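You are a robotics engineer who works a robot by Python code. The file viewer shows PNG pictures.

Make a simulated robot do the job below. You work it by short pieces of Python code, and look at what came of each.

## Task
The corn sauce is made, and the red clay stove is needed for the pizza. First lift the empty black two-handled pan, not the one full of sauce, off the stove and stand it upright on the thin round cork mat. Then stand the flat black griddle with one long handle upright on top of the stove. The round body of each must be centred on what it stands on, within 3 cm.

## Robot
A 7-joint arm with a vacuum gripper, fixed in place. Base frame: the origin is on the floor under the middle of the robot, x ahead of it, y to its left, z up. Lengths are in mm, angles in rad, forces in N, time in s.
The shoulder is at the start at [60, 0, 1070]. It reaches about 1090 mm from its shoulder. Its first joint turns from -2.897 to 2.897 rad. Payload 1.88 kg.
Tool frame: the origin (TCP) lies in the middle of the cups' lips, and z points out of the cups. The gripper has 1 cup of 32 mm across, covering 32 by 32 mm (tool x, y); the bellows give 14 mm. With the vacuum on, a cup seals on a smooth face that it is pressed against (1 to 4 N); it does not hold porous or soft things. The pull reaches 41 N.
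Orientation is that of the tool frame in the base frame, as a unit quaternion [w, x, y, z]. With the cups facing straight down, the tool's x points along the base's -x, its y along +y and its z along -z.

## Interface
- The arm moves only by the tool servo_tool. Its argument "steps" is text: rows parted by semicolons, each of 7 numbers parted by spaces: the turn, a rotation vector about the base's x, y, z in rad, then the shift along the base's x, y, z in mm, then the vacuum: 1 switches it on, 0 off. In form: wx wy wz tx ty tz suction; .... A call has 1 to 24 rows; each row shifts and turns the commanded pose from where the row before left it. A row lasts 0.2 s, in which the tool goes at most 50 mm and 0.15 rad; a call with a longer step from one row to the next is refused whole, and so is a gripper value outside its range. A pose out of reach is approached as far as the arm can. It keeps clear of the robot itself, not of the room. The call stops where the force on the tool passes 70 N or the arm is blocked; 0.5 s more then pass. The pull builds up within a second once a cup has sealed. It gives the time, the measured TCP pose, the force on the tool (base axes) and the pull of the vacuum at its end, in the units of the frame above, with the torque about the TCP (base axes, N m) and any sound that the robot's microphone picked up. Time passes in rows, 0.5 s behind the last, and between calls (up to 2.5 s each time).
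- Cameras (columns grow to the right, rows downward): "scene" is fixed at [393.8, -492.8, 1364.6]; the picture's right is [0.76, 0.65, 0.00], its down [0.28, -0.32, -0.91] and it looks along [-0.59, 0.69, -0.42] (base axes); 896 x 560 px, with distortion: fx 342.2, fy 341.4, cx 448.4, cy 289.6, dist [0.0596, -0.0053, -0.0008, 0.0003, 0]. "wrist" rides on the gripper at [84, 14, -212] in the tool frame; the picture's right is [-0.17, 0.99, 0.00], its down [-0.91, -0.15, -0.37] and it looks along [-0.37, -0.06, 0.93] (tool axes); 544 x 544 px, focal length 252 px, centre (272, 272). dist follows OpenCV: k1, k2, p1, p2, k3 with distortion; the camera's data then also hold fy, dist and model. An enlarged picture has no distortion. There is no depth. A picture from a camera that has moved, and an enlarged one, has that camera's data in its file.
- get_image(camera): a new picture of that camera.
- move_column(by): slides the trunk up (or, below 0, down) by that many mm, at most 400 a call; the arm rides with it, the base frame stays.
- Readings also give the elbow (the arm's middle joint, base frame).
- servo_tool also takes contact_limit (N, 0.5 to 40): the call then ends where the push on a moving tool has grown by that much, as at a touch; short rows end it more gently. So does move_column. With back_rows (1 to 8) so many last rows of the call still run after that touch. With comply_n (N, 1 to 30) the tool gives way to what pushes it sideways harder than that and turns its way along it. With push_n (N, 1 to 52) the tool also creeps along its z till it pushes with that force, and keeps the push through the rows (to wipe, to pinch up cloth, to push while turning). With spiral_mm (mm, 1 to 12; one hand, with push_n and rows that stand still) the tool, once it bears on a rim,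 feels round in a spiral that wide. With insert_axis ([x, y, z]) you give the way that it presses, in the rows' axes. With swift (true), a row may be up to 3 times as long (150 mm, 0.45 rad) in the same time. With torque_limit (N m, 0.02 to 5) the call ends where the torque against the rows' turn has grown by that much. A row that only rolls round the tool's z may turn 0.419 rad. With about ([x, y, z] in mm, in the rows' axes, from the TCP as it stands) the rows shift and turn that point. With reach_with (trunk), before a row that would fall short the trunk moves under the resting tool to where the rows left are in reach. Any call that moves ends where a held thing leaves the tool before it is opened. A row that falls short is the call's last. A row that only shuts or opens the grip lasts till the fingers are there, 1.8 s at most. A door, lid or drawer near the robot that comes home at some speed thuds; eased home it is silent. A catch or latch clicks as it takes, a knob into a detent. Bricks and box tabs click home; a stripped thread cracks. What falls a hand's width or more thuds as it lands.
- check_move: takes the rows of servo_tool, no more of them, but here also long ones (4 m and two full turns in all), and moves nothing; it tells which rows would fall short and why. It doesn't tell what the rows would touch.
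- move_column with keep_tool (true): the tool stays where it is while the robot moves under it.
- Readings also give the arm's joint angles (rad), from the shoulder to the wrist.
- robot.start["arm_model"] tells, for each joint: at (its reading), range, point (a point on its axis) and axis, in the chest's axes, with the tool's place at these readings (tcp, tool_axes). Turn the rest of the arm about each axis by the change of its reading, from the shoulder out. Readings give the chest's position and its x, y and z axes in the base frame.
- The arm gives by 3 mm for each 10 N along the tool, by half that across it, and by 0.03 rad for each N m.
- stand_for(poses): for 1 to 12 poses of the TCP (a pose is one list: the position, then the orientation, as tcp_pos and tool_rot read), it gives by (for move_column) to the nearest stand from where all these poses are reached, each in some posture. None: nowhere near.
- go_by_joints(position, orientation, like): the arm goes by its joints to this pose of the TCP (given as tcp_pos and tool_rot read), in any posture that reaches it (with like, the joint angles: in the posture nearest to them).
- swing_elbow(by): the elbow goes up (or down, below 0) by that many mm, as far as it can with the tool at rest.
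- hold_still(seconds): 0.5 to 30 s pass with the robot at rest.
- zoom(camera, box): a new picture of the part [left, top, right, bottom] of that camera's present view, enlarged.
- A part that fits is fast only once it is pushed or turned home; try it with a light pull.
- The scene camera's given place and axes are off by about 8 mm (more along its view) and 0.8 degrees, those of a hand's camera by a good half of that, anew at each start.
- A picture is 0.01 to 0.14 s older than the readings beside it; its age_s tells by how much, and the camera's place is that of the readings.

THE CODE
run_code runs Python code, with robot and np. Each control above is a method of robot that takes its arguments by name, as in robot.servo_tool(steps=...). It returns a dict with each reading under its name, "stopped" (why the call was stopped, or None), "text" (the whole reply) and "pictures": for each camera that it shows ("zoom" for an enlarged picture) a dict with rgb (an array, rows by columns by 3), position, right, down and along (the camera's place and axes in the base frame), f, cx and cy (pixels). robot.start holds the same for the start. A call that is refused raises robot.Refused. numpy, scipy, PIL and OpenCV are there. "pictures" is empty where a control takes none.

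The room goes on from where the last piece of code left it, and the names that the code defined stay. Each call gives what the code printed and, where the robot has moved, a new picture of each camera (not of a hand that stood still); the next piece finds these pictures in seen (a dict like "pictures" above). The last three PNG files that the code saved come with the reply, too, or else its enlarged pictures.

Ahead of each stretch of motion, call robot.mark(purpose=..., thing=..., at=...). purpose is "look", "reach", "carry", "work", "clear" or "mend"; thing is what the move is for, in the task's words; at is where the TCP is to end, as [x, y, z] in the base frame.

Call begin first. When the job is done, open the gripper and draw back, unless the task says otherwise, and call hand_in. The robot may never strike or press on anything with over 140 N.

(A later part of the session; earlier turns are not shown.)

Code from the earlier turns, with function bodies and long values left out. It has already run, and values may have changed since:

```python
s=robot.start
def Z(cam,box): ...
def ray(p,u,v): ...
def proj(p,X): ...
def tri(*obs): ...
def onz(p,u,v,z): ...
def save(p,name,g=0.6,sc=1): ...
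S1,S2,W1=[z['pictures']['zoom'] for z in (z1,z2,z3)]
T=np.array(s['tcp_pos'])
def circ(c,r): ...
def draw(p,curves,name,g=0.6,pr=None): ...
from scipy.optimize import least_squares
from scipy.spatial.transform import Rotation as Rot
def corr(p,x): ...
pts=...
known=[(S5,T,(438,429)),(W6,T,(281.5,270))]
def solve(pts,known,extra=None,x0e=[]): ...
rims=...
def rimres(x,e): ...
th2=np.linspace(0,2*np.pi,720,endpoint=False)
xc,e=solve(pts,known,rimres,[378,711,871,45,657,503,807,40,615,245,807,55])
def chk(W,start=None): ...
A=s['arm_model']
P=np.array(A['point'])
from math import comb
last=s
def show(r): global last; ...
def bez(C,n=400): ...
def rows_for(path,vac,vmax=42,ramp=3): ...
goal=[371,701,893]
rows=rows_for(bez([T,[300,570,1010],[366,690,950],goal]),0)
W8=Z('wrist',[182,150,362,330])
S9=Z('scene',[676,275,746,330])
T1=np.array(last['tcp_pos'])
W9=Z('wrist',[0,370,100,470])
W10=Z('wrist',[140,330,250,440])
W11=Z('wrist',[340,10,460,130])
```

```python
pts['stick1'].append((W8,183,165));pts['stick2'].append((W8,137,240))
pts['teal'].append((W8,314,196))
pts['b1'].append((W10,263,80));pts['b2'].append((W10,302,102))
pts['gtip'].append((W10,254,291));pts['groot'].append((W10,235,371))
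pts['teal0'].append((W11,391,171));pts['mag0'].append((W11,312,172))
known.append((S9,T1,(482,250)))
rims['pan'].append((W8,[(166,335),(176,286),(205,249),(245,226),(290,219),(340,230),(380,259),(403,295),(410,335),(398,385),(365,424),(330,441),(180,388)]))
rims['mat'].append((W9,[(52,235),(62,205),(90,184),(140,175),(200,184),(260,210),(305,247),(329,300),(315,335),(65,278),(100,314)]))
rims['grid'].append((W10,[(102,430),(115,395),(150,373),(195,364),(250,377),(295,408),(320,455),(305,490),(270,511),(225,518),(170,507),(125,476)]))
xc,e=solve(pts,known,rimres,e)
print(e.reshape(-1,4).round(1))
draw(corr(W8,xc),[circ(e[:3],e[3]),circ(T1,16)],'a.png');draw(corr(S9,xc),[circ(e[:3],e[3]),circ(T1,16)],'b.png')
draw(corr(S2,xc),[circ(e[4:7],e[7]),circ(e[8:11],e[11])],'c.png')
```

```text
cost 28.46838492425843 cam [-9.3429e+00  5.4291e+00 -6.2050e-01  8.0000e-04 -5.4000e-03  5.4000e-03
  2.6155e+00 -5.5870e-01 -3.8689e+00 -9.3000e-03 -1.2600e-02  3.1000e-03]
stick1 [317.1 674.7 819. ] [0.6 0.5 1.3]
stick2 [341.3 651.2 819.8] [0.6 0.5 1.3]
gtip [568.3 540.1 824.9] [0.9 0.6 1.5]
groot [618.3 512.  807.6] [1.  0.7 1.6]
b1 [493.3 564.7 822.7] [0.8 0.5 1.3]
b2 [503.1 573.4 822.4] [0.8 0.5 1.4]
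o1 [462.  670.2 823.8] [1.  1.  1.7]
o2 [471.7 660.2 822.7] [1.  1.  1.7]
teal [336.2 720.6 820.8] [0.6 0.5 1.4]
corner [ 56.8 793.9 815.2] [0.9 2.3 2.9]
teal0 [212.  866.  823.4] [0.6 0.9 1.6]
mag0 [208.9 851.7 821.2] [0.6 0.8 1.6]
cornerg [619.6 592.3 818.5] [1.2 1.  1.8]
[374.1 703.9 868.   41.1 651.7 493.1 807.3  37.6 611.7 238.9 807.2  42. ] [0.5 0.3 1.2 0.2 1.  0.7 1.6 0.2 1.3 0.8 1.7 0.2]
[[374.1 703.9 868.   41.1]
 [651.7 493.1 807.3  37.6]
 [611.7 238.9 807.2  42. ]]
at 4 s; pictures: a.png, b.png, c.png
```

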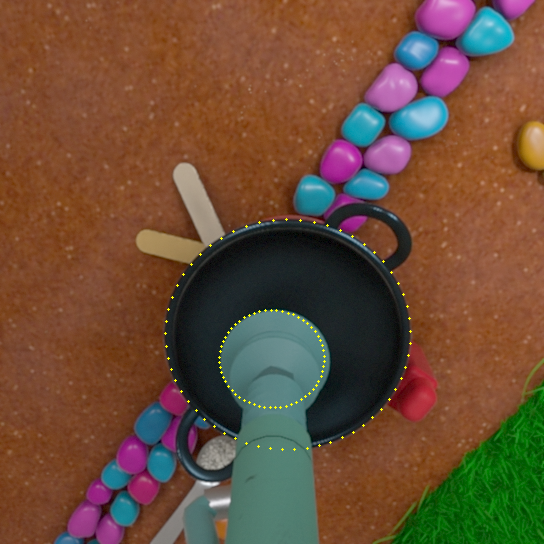

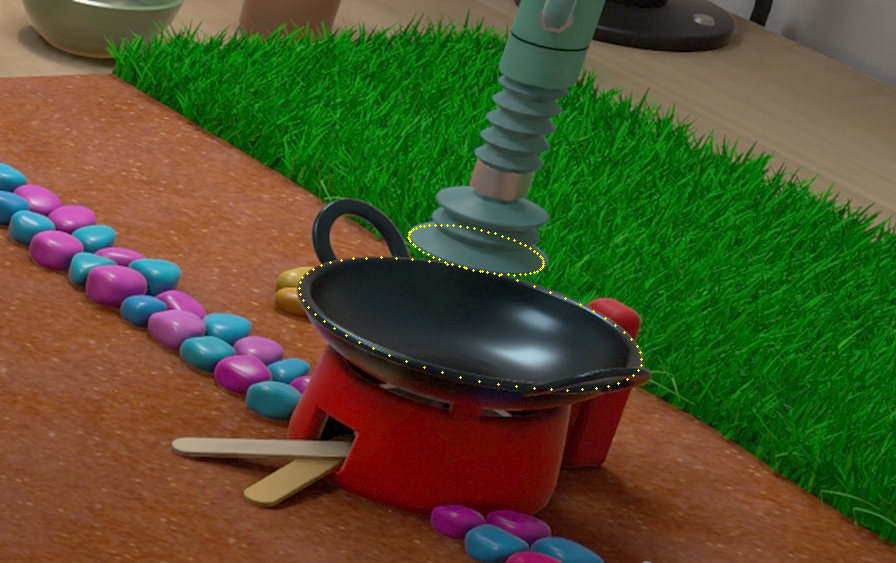

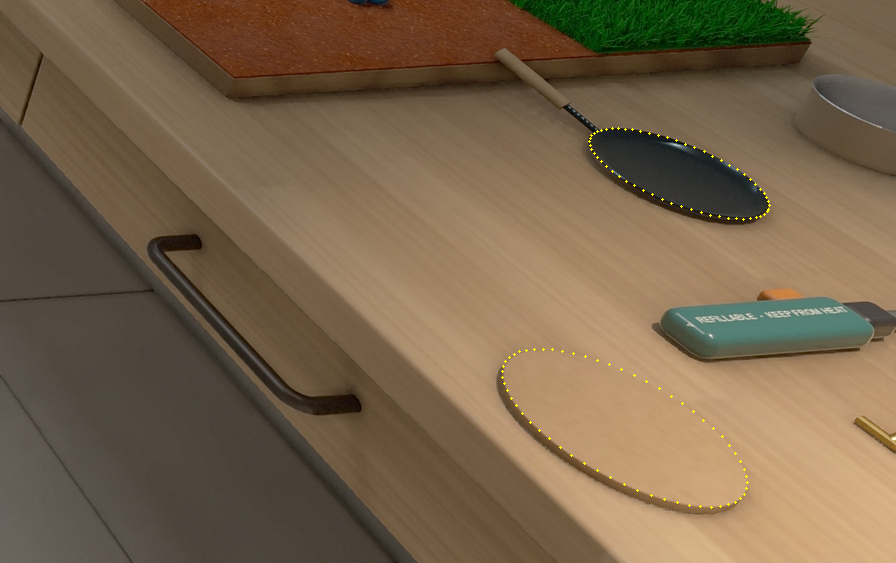

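```python
rows=['0 0 0 1.3 1.6 -4.5 0']*3+['0 0 0 0 0 -5 0']*2+['0 0 0 0 0 -4 1']*3+['0 0 0 0 0 -2.5 1']*8
print(robot.check_move(steps=';'.join(rows))['text'])
robot.mark(purpose='reach',thing='empty black two-handled pan',at=[374,704,848])
show(robot.servo_tool(steps=';'.join(rows),contact_limit=3))
S10=Z('scene',[676,275,746,330]);S10['cam']='s';save(S10,'a.png')
```

```text
every row is in reach
time_s: 6.3
tcp_pos: [374.2, 704.4, 855.4]
tool_rot: [0.0, 0.0, 1.0, -0.002]
contact_force: [0.0, -0.6, -0.7]
ft_torque: [0.03, 0.01, 0.0]
pull: 41.0
joint angles: [-1.15, 1.283, -0.119, 0.522, -0.543, 1.756, 0.609]
elbow: [219.1, 354.3, 1169.9]
joints allow a turn about the tool's z of: [2.443, -3.491]
trunk travel left (down, up): [-513.0, 77.0]
chest position: [-0.4, 0.3, 1069.1]
chest axes: [[1.0, 0.0, 0.0002], [0.0, 1.0, -0.001], [-0.0002, 0.001, 1.0]]
stopped in row 11: the force on the tool changed by as much as was asked; the commanded pose now lies on the row's line, as far along as the tool got
STOPPED stopped in row 11: the force on the tool changed by as much as was asked; the commanded pose now lies on the row's line, as far along as the tool got
at 6 s; pictures: scene, wrist, a.png
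```

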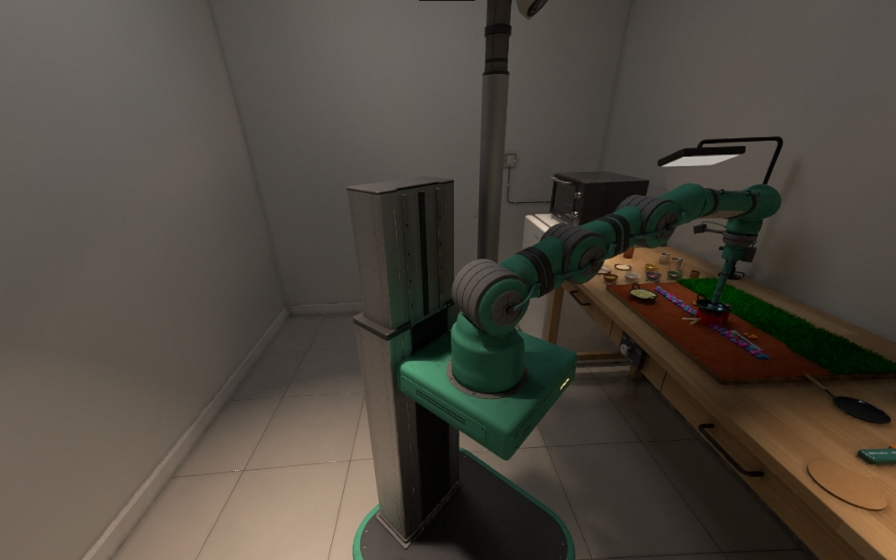

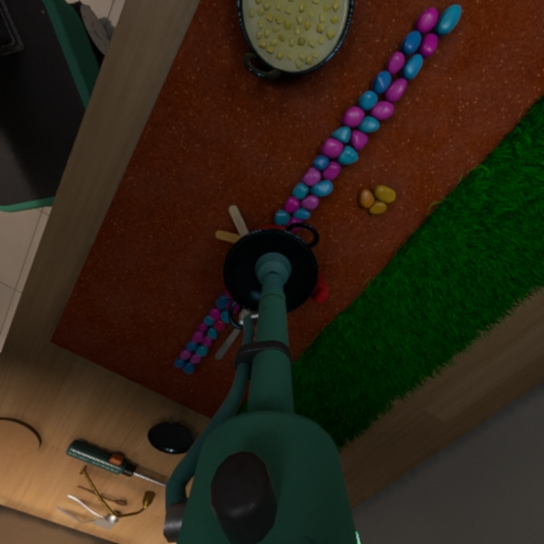

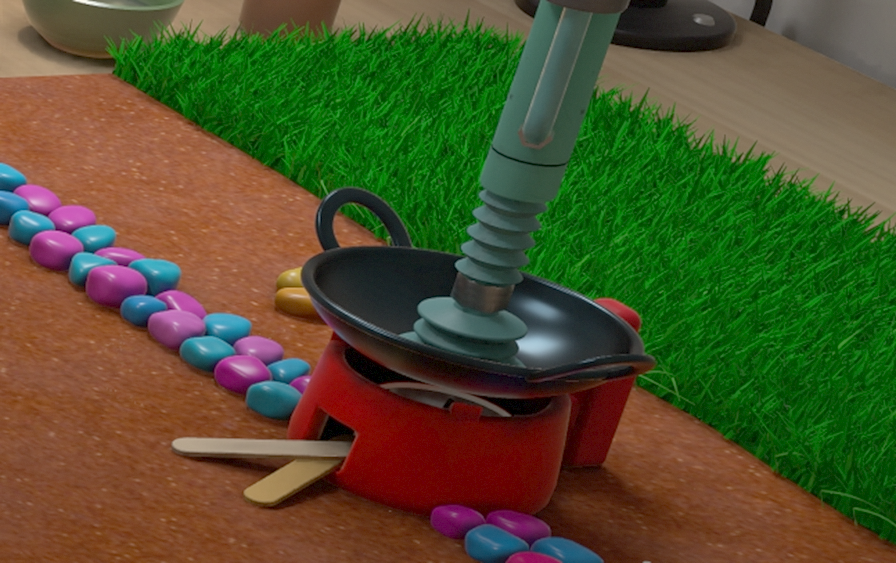

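```python
p0=np.array(last['tcp_pos'])
path=bez([p0,[373,701,935],[400,620,930],[600,265,920],[611.7,239,900],[611.7,239,830]])
rows=rows_for(path,1,vmax=42,ramp=4)
print(len(rows),rows[:4],robot.check_move(steps=';'.join(rows))['text'])
assert 'every row' in robot.check_move(steps=';'.join(rows))['text']
robot.mark(purpose='carry',thing='empty black two-handled pan',at=[612,239,809])
show(robot.servo_tool(steps=';'.join(rows)))
T2=np.array(last['tcp_pos'])
W12=Z('wrist',[182,160,362,340]);W12['cam']='w'
S11=Z('scene',[786,420,896,520]);S11['cam']='s'
S12=Z('scene',[680,295,740,335]);S12['cam']='s'
draw(corr(W12,xc),[circ(e[8:11],e[11]),circ(T2,16)],'a.png');draw(corr(S11,xc),[circ(e[8:11],e[11]),circ(T2+[0,0,15.5],41)],'b.png');save(S12,'c.png')
```

```text
18 ['0 0 0 -0.02 -0.49 6.22 1', '0 0 0 1.13 -4.23 15.98 1', '0 0 0 6.79 -17.18 19.20 1', '0 0 0 14.50 -31.91 12.75 1'] every row is in reach
time_s: 10.9
tcp_pos: [611.5, 241.5, 830.2]
tool_rot: [0.0, 0.0, 1.0, -0.001]
contact_force: [0.2, -0.4, -0.9]
ft_torque: [-0.03, -0.01, -0.01]
pull: 40.7
joint angles: [-0.412, 0.565, 0.257, 1.421, -0.288, 1.056, 0.131]
elbow: [314.8, 112.7, 1344.5]
joints allow a turn about the tool's z of: [2.793, -3.142]
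trunk travel left (down, up): [-513.0, 77.0]
chest position: [-0.3, -0.2, 1069.1]
chest axes: [[1.0, 0.0, 0.0001], [0.0, 1.0, -0.0005], [-0.0001, 0.0005, 1.0]]
at 11 s; pictures: scene, wrist, a.png, b.png, c.png
```

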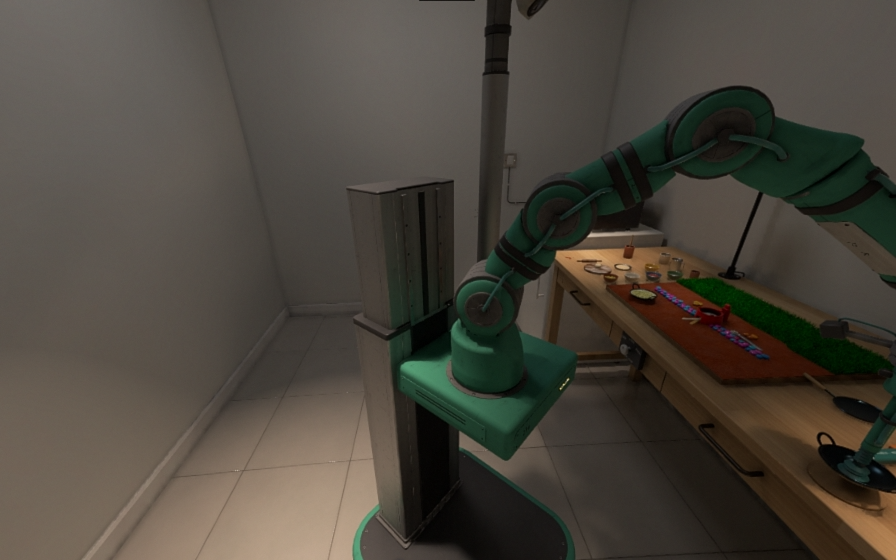

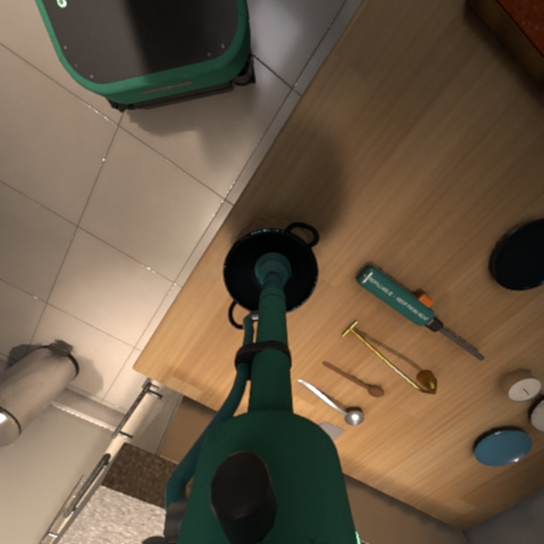

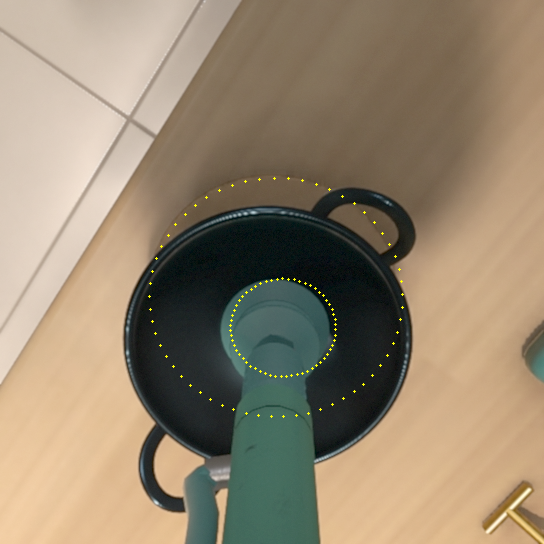

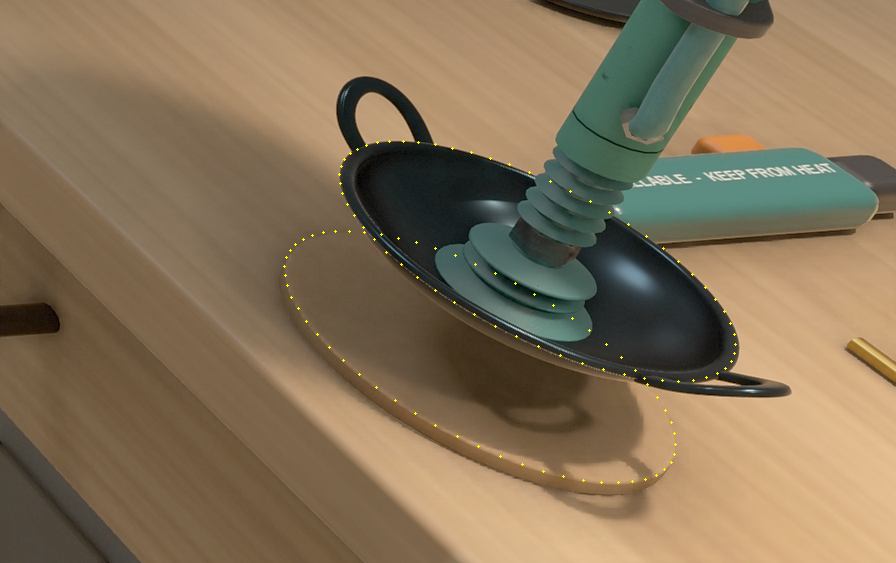

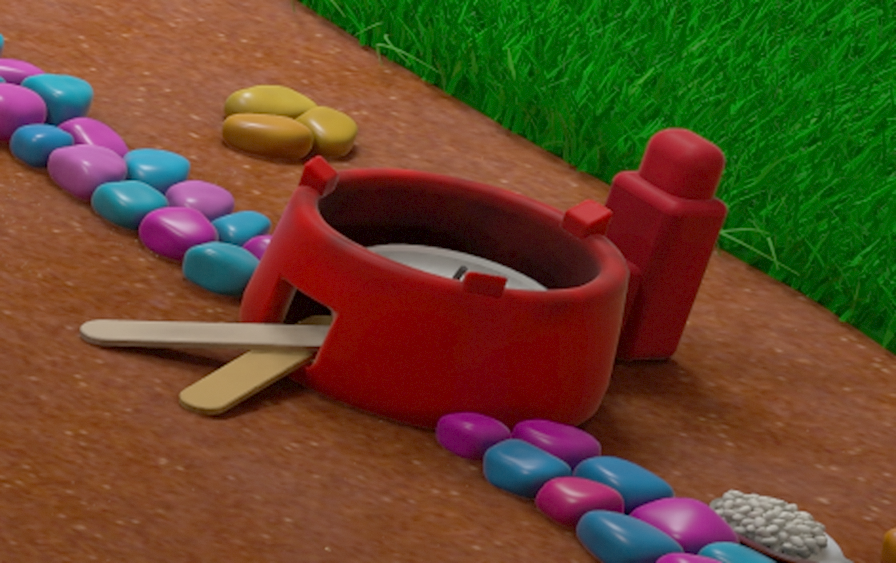

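```python
rows=['0 0 0 0 0 -5 1']*2+['0 0 0 0 0 -4 1']+['0 0 0 0 0 -2 1']*8
robot.mark(purpose='carry',thing='empty black two-handled pan',at=[612,239,809])
show(robot.servo_tool(steps=';'.join(rows),contact_limit=2.5))
S13=Z('scene',[786,420,896,520]);S13['cam']='s';save(S13,'a.png')
W13=Z('wrist',[424,180,544,320]);W13['cam']='w'
draw(corr(W13,xc),[circ(e[4:7],e[7])],'b.png')
```

```text
time_s: 13.3
tcp_pos: [611.9, 240.6, 808.7]
tool_rot: [0.0, 0.0, 1.0, -0.001]
contact_force: [-0.4, -0.6, 0.5]
ft_torque: [0.02, 0.04, 0.02]
pull: 40.9
joint angles: [-0.41, 0.588, 0.274, 1.414, -0.274, 1.014, 0.141]
elbow: [325.0, 111.2, 1332.2]
joints allow a turn about the tool's z of: [2.793, -3.142]
trunk travel left (down, up): [-513.0, 77.0]
chest position: [-0.3, -0.2, 1069.1]
chest axes: [[1.0, 0.0, 0.0001], [0.0, 1.0, -0.0005], [-0.0001, 0.0005, 1.0]]
stopped in row 9: the force on the tool changed by as much as was asked; the commanded pose now lies on the row's line, as far along as the tool got
STOPPED stopped in row 9: the force on the tool changed by as much as was asked; the commanded pose now lies on the row's line, as far along as the tool got
at 13 s; pictures: scene, wrist, a.png, b.png
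```

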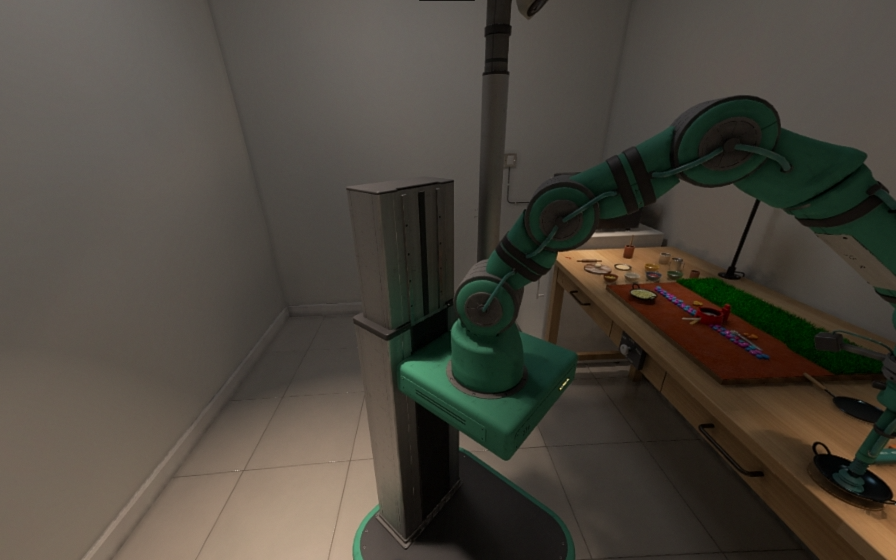

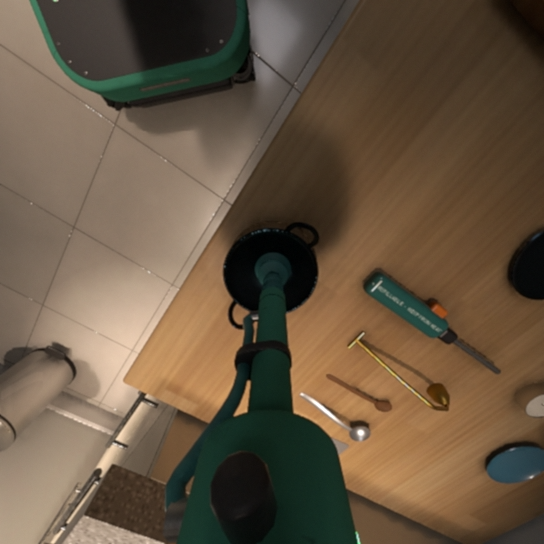

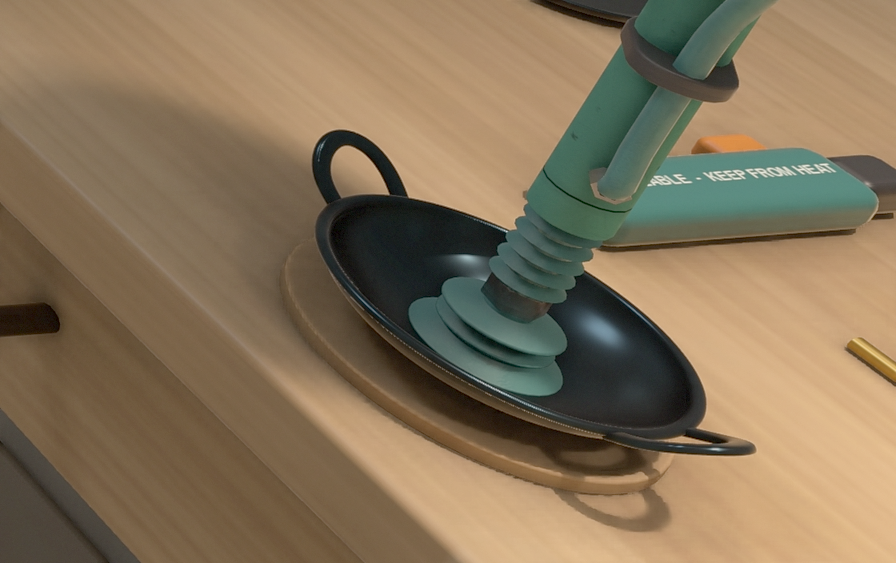

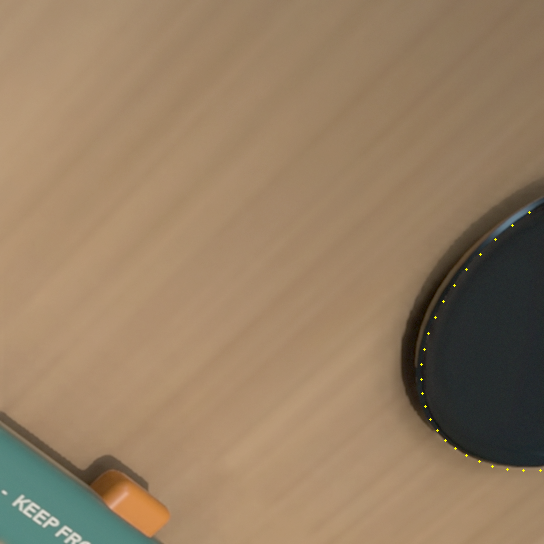

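```python
robot.mark(purpose='clear',thing='empty black two-handled pan',at=[612,240,809])
show(robot.servo_tool(steps='0 0 0 0 0 0 0;0 0 0 0 0 0.5 0'))
assert last['pull']<2
p0=np.array(last['tcp_pos'])
path=bez([p0,p0+[0,0,85],[615,260,895],[650,480,875],[651.3,492.3,860],[651.3,492.3,826]])
rows=rows_for(path,0,vmax=42,ramp=3)
print(len(rows),rows[:4])
assert 'every row' in robot.check_move(steps=';'.join(rows))['text']
robot.mark(purpose='reach',thing='flat black griddle',at=[651,492,804])
show(robot.servo_tool(steps=';'.join(rows)))
T3=np.array(last['tcp_pos'])
W14=Z('wrist',[182,130,382,330]);W14['cam']='w'
S14=Z('scene',[786,360,896,520]);S14['cam']='s'
draw(corr(W14,xc),[circ(e[4:7],e[7]),circ(T3,16)],'a.png');draw(corr(S14,xc),[circ(e[4:7],e[7]),circ(T3,16)],'b.png')
print(W14['position']-T3)
```

```text
time_s: 14.8
tcp_pos: [611.4, 240.0, 810.1]
tool_rot: [0.0, 0.0, 1.0, -0.002]
contact_force: [-0.1, -0.5, -0.8]
ft_torque: [-0.02, -0.03, 0.04]
pull: 0.1
joint angles: [-0.41, 0.585, 0.276, 1.419, -0.274, 1.012, 0.141]
elbow: [324.5, 114.7, 1339.1]
joints allow a turn about the tool's z of: [2.793, -3.142]
trunk travel left (down, up): [-513.0, 77.0]
chest position: [1.4, 0.8, 1069.0]
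chest axes: [[1.0, 0.0, -0.0007], [0.0, 1.0, -0.0008], [0.0007, 0.0008, 1.0]]
11 ['0 0 0 0.02 0.09 7.86 0', '0 0 0 0.33 1.97 20.85 0', '0 0 0 2.85 17.36 28.08 0', '0 0 0 5.92 36.69 11.76 0']
time_s: 17.5
tcp_pos: [654.0, 493.1, 824.2]
tool_rot: [0.0, 0.0, 1.0, -0.002]
contact_force: [0.3, 0.3, -0.4]
ft_torque: [0.0, -0.01, 0.0]
pull: 0.0
joint angles: [-0.695, 1.267, -0.063, 0.552, -0.506, 1.667, 0.19]
elbow: [358.7, 248.8, 1165.6]
joints allow a turn about the tool's z of: [2.793, -3.142]
trunk travel left (down, up): [-513.0, 77.0]
chest position: [0.9, 1.3, 1069.9]
chest axes: [[1.0, 0.0001, -0.0009], [-0.0001, 1.0, -0.0014], [0.0009, 0.0014, 1.0]]
[-84.5  14.5 212.6]
at 18 s; pictures: scene, wrist, a.png, b.png
```

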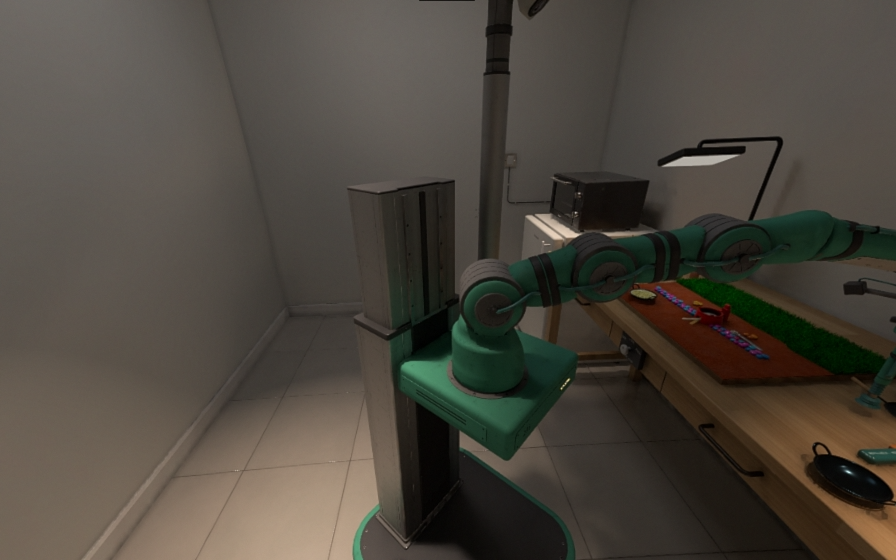

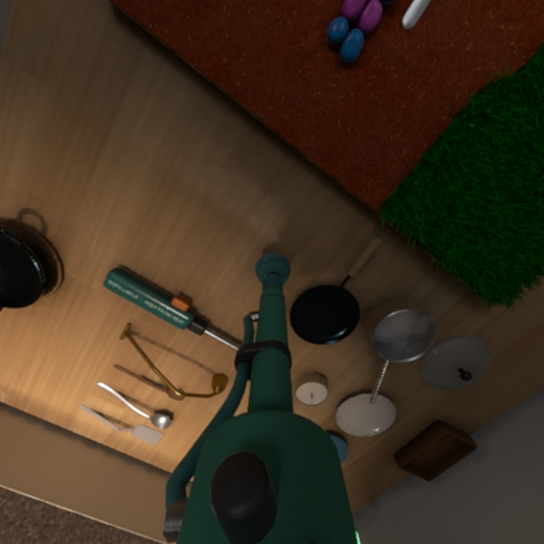

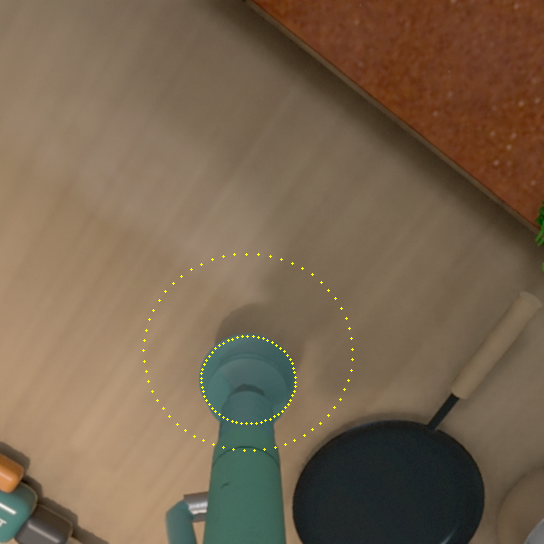

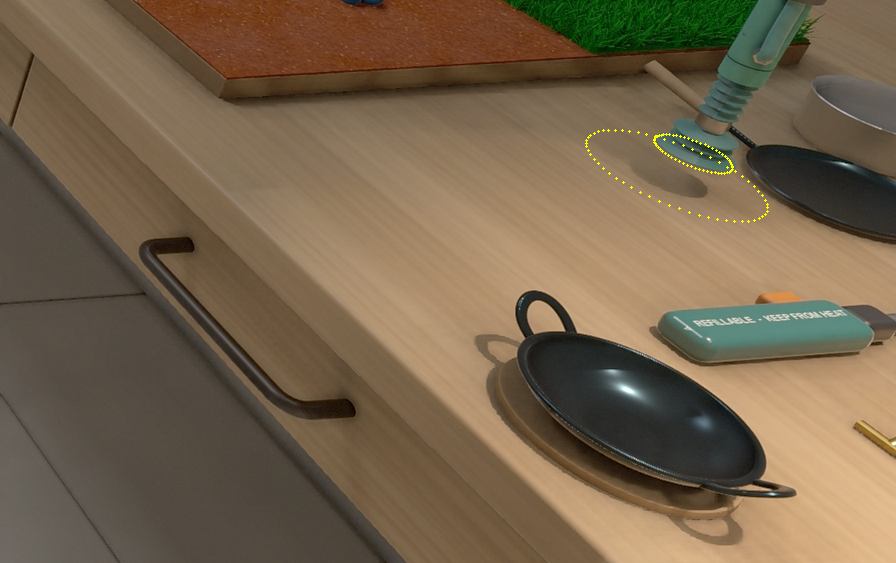

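```python
W15=Z('wrist',[270,220,450,400]);W15['cam']='w'
S15=Z('scene',[836,365,896,435]);S15['cam']='s'
W16=Z('wrist',[280,270,370,360]);W16['cam']='w'
save(W15,'a.png');save(S15,'b.png');save(W16,'c.png')
w=seen['wrist'];w['cam']='w'
print(onz(corr(w,xc),325,314,807),onz(corr(w,xc),378,241,825))
```

```text
[720.12755526 537.76570473 807.        ] [641.92680574 588.04687863 825.        ]
at 18 s; pictures: a.png, b.png, c.png
```

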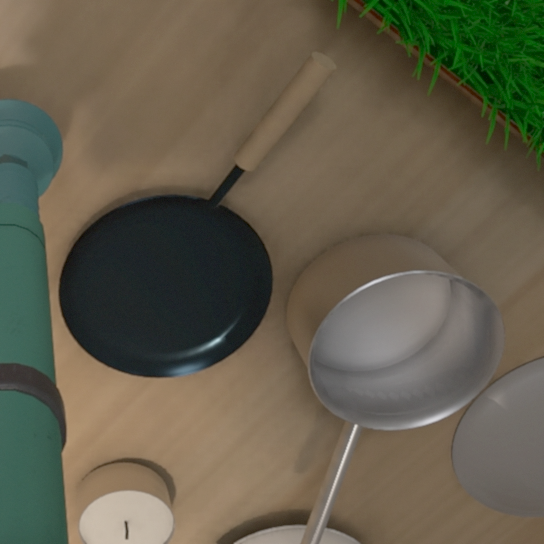

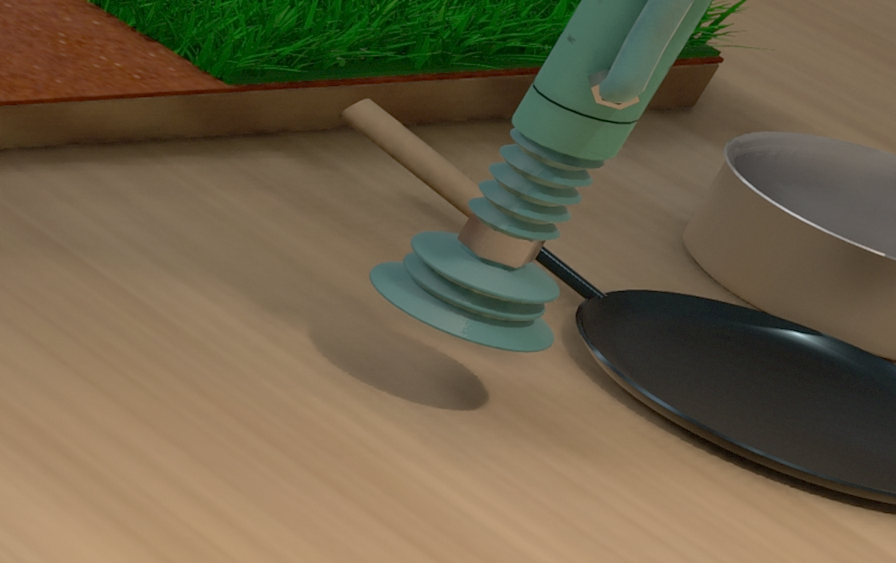

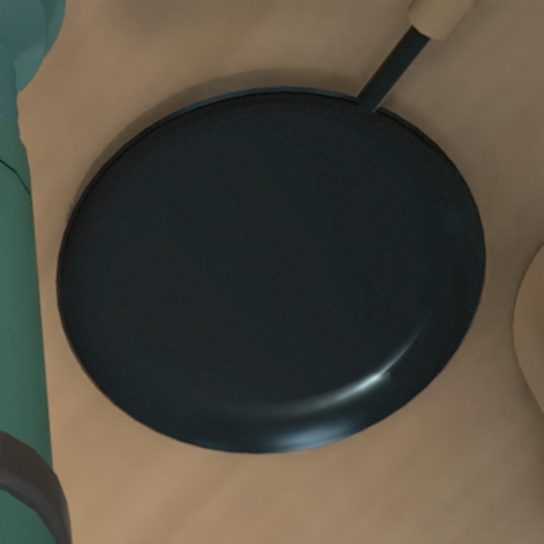

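```python
def rimfit(L,c0,R=None,z=None):
    def res(v):
        r=[]
        for p,uv in L:
            q=proj(corr(p,xc),v[:3]+v[3]*np.stack([np.cos(th2),np.sin(th2),0*th2],1))
            for a in uv:
                d=np.linalg.norm(q-a,axis=1);j=d.argmin();t=q[(j+1)%len(q)]-q[j-1];t/=np.linalg.norm(t)
                w=np.array(a)-q[j];r.append((w[0]*t[1]-w[1]*t[0])/(p['f']*0.002))
        if R: r.append((v[3]-R)/.1)
        if z: r.append((v[2]-z)/.3)
        return r
    o=least_squares(res,c0);return o.x.round(1),round(o.cost,2)
L=[(W16,[(57,285),(70,222),(110,160),(170,115),(230,94),(285,87),(330,92),(420,131),(465,183),(486,260),(470,330),(425,388),(350,435),(265,453),(180,441),(110,401),(70,345)])]
L2=[(S15,[(577,318),(590,299),(640,290),(700,296),(780,317),(850,346),(600,360),(680,418),(780,464),(880,494)])]
print(rimfit(L,[720,538,807,37.6],z=807.3),rimfit(L,[720,538,807,37.6],R=37.6),rimfit(L+L2,[720,538,807,37.6]))
def tcp_now():
    p=robot.get_image(camera='wrist');print(p['text']);return p['pictures']['wrist']['position']
print(tcp_now()-[-84.2,13.7,212.9])
G=rimfit(L+L2,[720,538,807,37.6])[0][:3]
u=np.array([G[0]-60,G[1],0]);print(np.linalg.norm(u));u/=np.linalg.norm(u)
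ax=np.cross([0,0,-1],u);print(ax,Rot.from_rotvec(ax*.2).apply([0,0,-1]))
cur=np.array([651.3,492.3,826])
for off in (10,):
  for a in (.17,.18,.19,.2,.21,.22):
    g=G-off*u;g[2]=824
    print(off,a,robot.check_move(steps='%f %f %f %f %f %f 0;0 0 0 0 0 -26 0'%(*(ax*a),*(g-cur)))['text'])
S16=Z('scene',[680,295,740,335]);S16['cam']='s';save(S16,'a.png')
print(np.abs(S16['rgb'].astype(float)-S12['rgb']).mean())
```

```text
(array([722.8, 537.1, 807.3,  37.8]), np.float64(0.31)) (array([721.9, 536.9, 808.6,  37.6]), np.float64(0.31)) (array([723.1, 537.1, 807. ,  37.9]), np.float64(1.59))
taken
[653.7 493.9 823.9]
853.3334752604048
[ 0.62941396 -0.77707018  0.        ] [ 0.15438001  0.12504525 -0.98006658]
10 0.17 would fall short: row 1, 2 (row 1: the arm is stretched; short by 24.0 mm and 0.052 rad; no clear posture reaches the last pose from here; it does with the tool turned by [0.192, -0.192, 0.0] rad about the base axes; with reach_with the robot looks for a place from which the rows are in reach)
10 0.18 would fall short: row 1, 2 (row 1: the arm is stretched; short by 14.0 mm and 0.035 rad; no clear posture reaches the last pose from here; it does with the tool turned by [0.192, -0.192, 0.0] rad about the base axes; with reach_with the robot looks for a place from which the rows are in reach)
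10 0.19 every row is in reach
10 0.2 every row is in reach
10 0.21 every row is in reach
10 0.22 every row is in reach
0.890208703374778
at 18 s; pictures: scene, wrist, a.png
```

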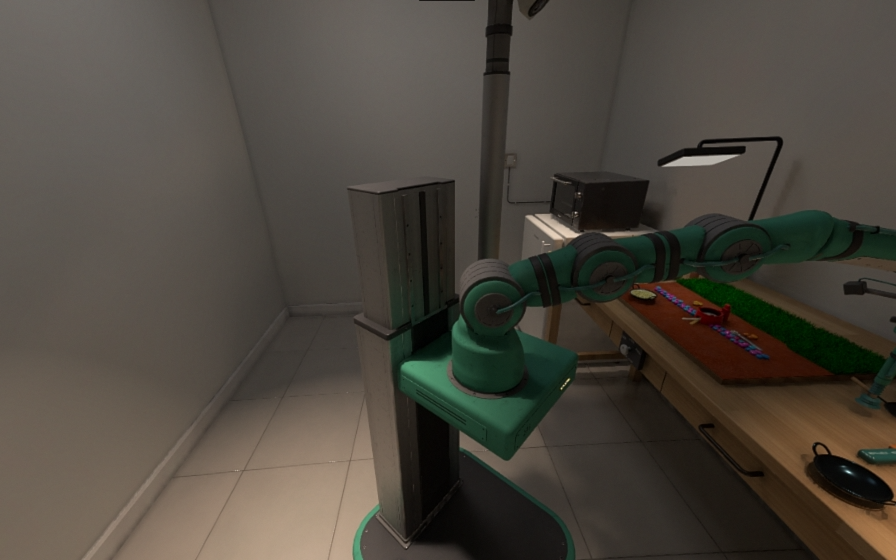

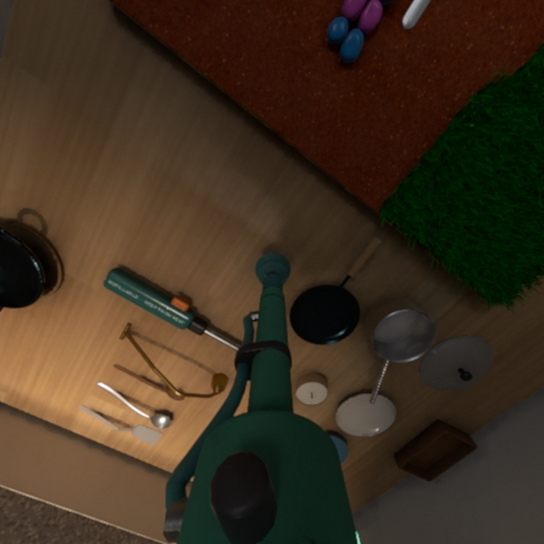

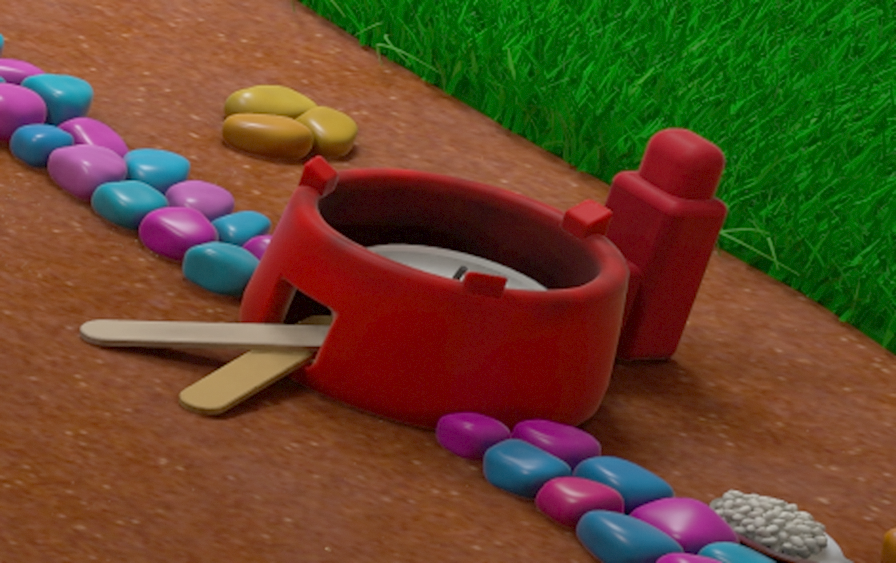

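```python
cur=np.array([653.7,493.9,823.9]);a=.215
g=G-9.5*u;g[2]=819
w=np.array([.1,.25,.3,.25,.1]);wz=np.array([0,0,.1,.4,.5])
rows=['%.4f %.4f %.4f %.2f %.2f %.2f 0'%(*(ax*a*k),*((g-cur)[:2]*k),(g-cur)[2]*kz) for k,kz in zip(w,wz)]
t=robot.check_move(steps=';'.join(rows+['0 0 0 0 0 -24 1']))['text'];print(t);assert 'every row' in t
robot.mark(purpose='reach',thing='flat black griddle',at=[round(g[0]),round(g[1]),803])
show(robot.servo_tool(steps=';'.join(rows)))
T4=np.array(last['tcp_pos'])
W17=Z('wrist',[192,170,372,350]);W17['cam']='w'
S17=Z('scene',[836,365,896,435]);S17['cam']='s'
land=[T4[0],T4[1],804]
draw(corr(W17,xc),[circ(G,37.7),circ(land,16)],'a.png');draw(corr(S17,xc),[circ(G,37.7),circ(land,16)],'b.png')
```

```text
every row is in reach
time_s: 19.0
tcp_pos: [714.4, 529.4, 818.3]
tool_rot: [0.081, 0.0, 0.994, 0.067]
contact_force: [-0.7, -0.8, -0.2]
ft_torque: [-0.01, -0.02, 0.01]
pull: 0.0
joint angles: [-0.679, 1.326, -0.059, 0.457, -0.405, 1.428, 0.269]
elbow: [365.6, 247.5, 1138.7]
joints allow a turn about the tool's z of: [2.793, -3.142]
trunk travel left (down, up): [-513.0, 77.0]
chest position: [0.9, 1.3, 1069.9]
chest axes: [[1.0, 0.0, -0.0009], [0.0, 1.0, -0.0014], [0.0009, 0.0014, 1.0]]
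at 19 s; pictures: scene, wrist, a.png, b.png
```

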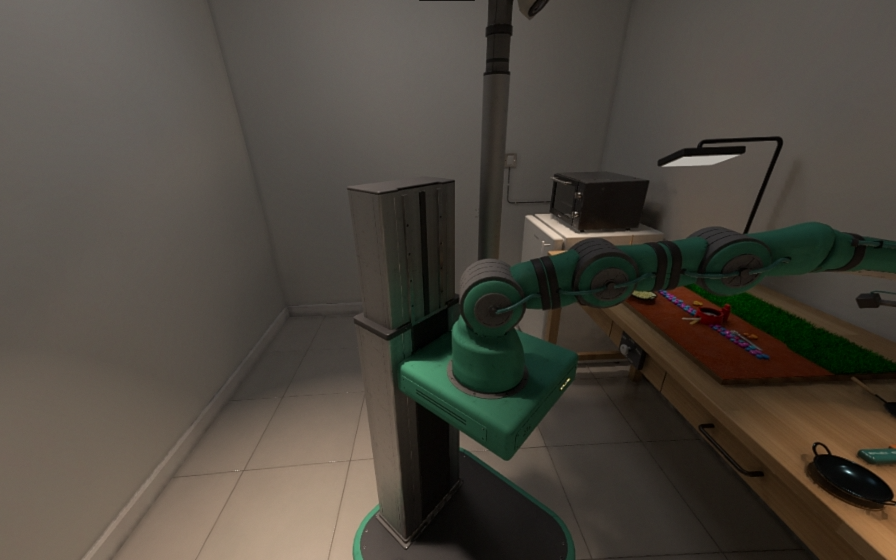

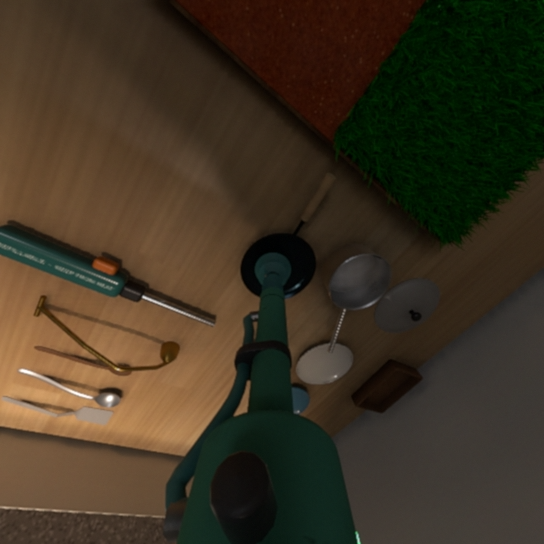

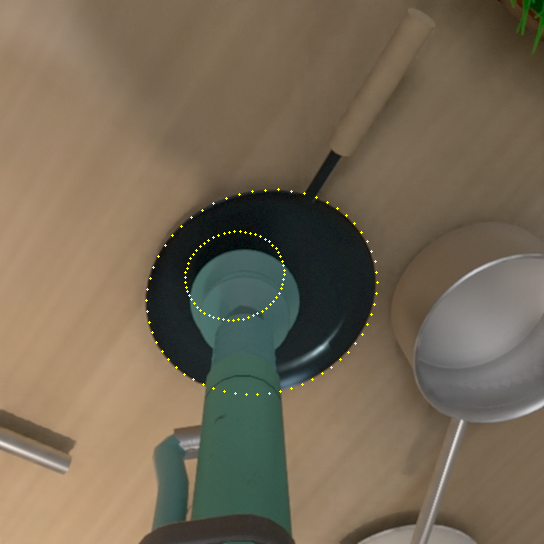

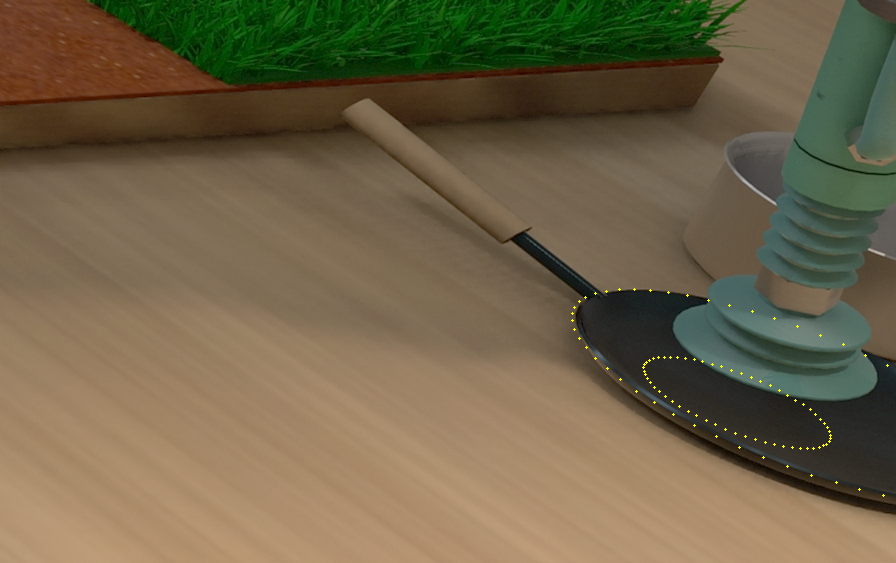

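```python
rows=['0 0 0 0.6 0.6 -4 1']*2+['0 0 0 0 0 -2 1']*8
t=robot.check_move(steps=';'.join(rows))['text'];print(t);assert 'every row' in t
robot.mark(purpose='reach',thing='flat black griddle',at=[716,531,803])
show(robot.servo_tool(steps=';'.join(rows),contact_limit=4))
W18=Z('wrist',[192,170,372,350]);W18['cam']='w'
S18=Z('scene',[836,365,896,435]);S18['cam']='s'
draw(corr(W18,xc),[circ(G,37.7)],'a.png');draw(corr(S18,xc),[circ(G,37.7)],'b.png')
```

```text
every row is in reach
time_s: 21.3
tcp_pos: [713.8, 530.3, 800.3]
tool_rot: [0.081, 0.001, 0.994, 0.067]
contact_force: [0.0, -0.7, -0.1]
ft_torque: [-0.1, 0.11, -0.04]
pull: 40.3
joint angles: [-0.679, 1.335, -0.042, 0.461, -0.393, 1.391, 0.284]
elbow: [366.9, 249.2, 1132.5]
joints allow a turn about the tool's z of: [2.793, -3.142]
trunk travel left (down, up): [-513.0, 77.0]
chest position: [-0.0, 0.2, 1069.7]
chest axes: [[1.0, 0.0, 0.0001], [0.0, 1.0, -0.0008], [-0.0001, 0.0008, 1.0]]
stopped in row 9: the force on the tool changed by as much as was asked; the commanded pose now lies on the row's line, as far along as the tool got
STOPPED stopped in row 9: the force on the tool changed by as much as was asked; the commanded pose now lies on the row's line, as far along as the tool got
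at 21 s; pictures: scene, wrist, a.png, b.png
```

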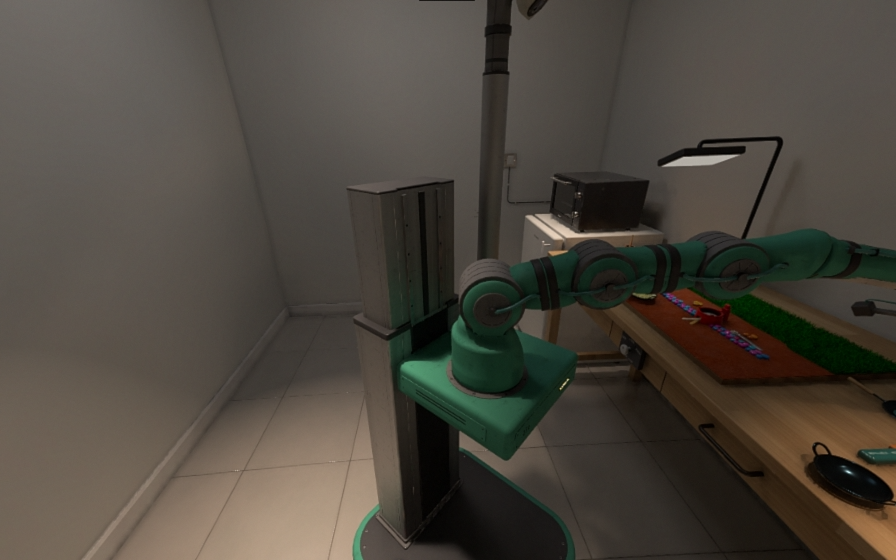

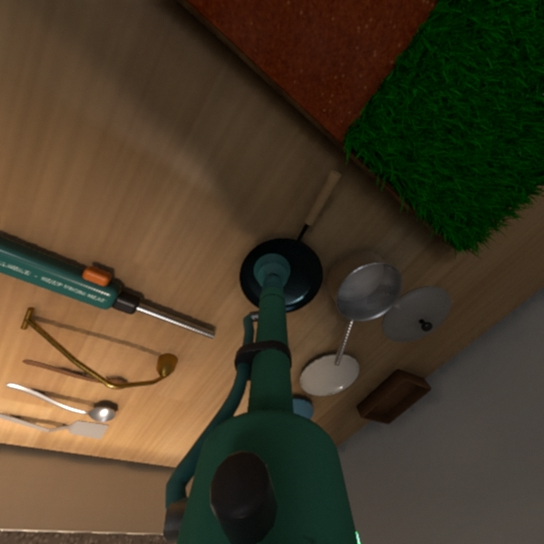

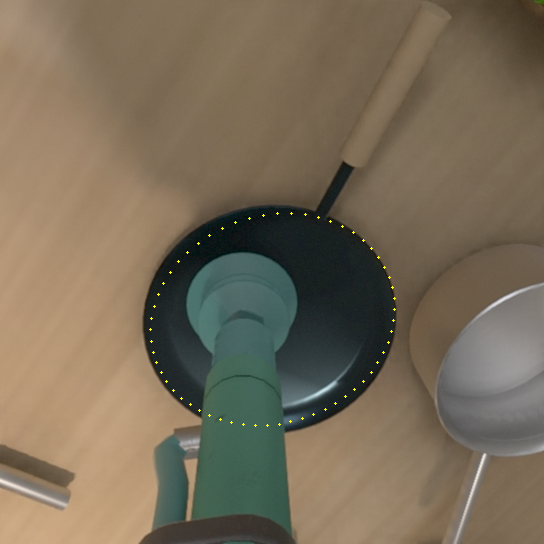

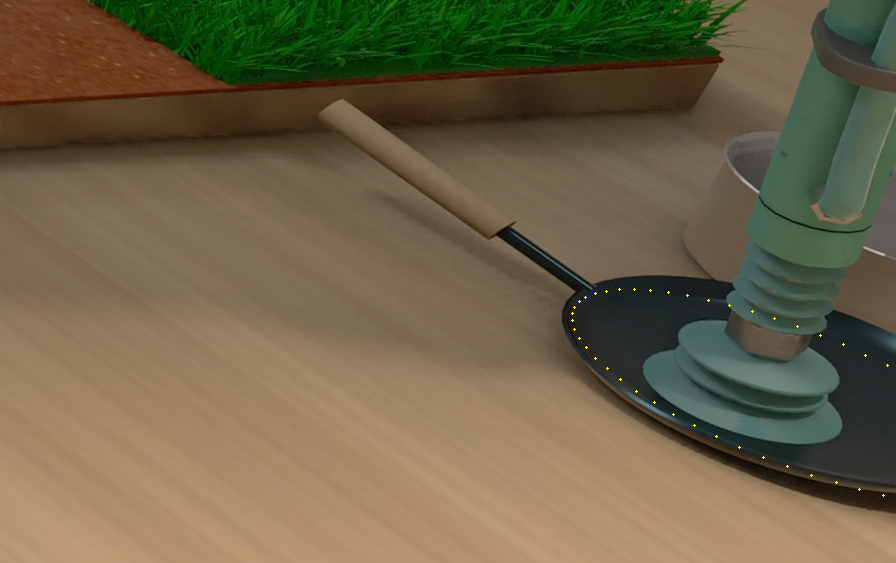

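```python
c12=corr(S12,xc)
for z in (854,856,858,860):
    Lg=np.array([onz(c12,*q,z) for q in [(318,164),(588,210),(486,276)]]);print(z,Lg.mean(0).round(1),np.linalg.norm(Lg-Lg.mean(0),axis=1).round(1))
print('chimney',tri((c12,686,143),(corr(W8,xc),416,402),(corr(W1,xc),388,348)))
p0=np.array(last['tcp_pos'])
goal=np.array([366,697.5,882])
path=bez([p0,p0+[-6,-5,65],[660,510,905],[440,620,920],[366,697.5,915],goal])
r0=rows_for(path,1,vmax=40,ramp=4);n=len(r0)
wr=np.zeros(n);wr[3:10]=[.5,1,1.3,1.3,1.3,1,.5];wr/=wr.sum()
q=last['tool_rot'];Rn=Rot.from_quat([q[1],q[2],q[3],q[0]]);rv=(Rot.from_quat([0,1,0,0])*Rn.inv()).as_rotvec();print(rv,-ax*a)
rv=(rv-ax*a)/2
rows=['%.4f %.4f %.4f '%tuple(rv*k)+r[6:] for k,r in zip(wr,r0)]
t=robot.check_move(steps=';'.join(rows))['text'];print(n,t,rows[:4]);assert 'every row' in t
robot.mark(purpose='carry',thing='flat black griddle',at=[366,697,858])
show(robot.servo_tool(steps=';'.join(rows)))
W19=Z('wrist',[192,170,372,350]);W19['cam']='w'
S19=Z('scene',[680,285,740,325]);S19['cam']='s'
save(W19,'a.png');save(S19,'b.png')
```

```text
854 [373.5 704.6 854. ] [28.3 28.2 29. ]
856 [373.6 699.8 856. ] [28.2 28.1 28.8]
858 [373.6 695.  858. ] [28.1 28.  28.7]
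860 [373.7 690.3 860. ] [28.  27.9 28.6]
chimney (array([404.9, 744.5, 866. ]), [0.4, 0.3, 0.4])
[-0.1343096   0.16237429  0.00200462] [-0.135324    0.16707009 -0.        ]
15 every row is in reach ['-0.0000 0.0000 0.0000 -0.70 -0.49 5.90 1', '-0.0000 0.0000 0.0000 -3.75 -1.32 15.36 1', '-0.0000 0.0000 0.0000 -13.02 -0.38 22.10 1', '-0.0098 0.0119 0.0001 -27.67 5.11 21.72 1']
time_s: 25.1
tcp_pos: [369.7, 697.4, 884.3]
tool_rot: [0.0, -0.001, 1.0, 0.002]
contact_force: [0.3, -0.2, -0.4]
ft_torque: [-0.12, 0.1, 0.04]
pull: 40.8
joint angles: [-1.152, 1.143, -0.021, 0.579, -0.527, 1.726, 0.621]
elbow: [215.6, 342.2, 1200.7]
joints allow a turn about the tool's z of: [2.443, -3.491]
trunk travel left (down, up): [-513.0, 77.0]
chest position: [0.3, 0.6, 1069.8]
chest axes: [[1.0, 0.0001, -0.0002], [-0.0001, 1.0, -0.0012], [0.0002, 0.0012, 1.0]]
at 25 s; pictures: scene, wrist, a.png, b.png
```

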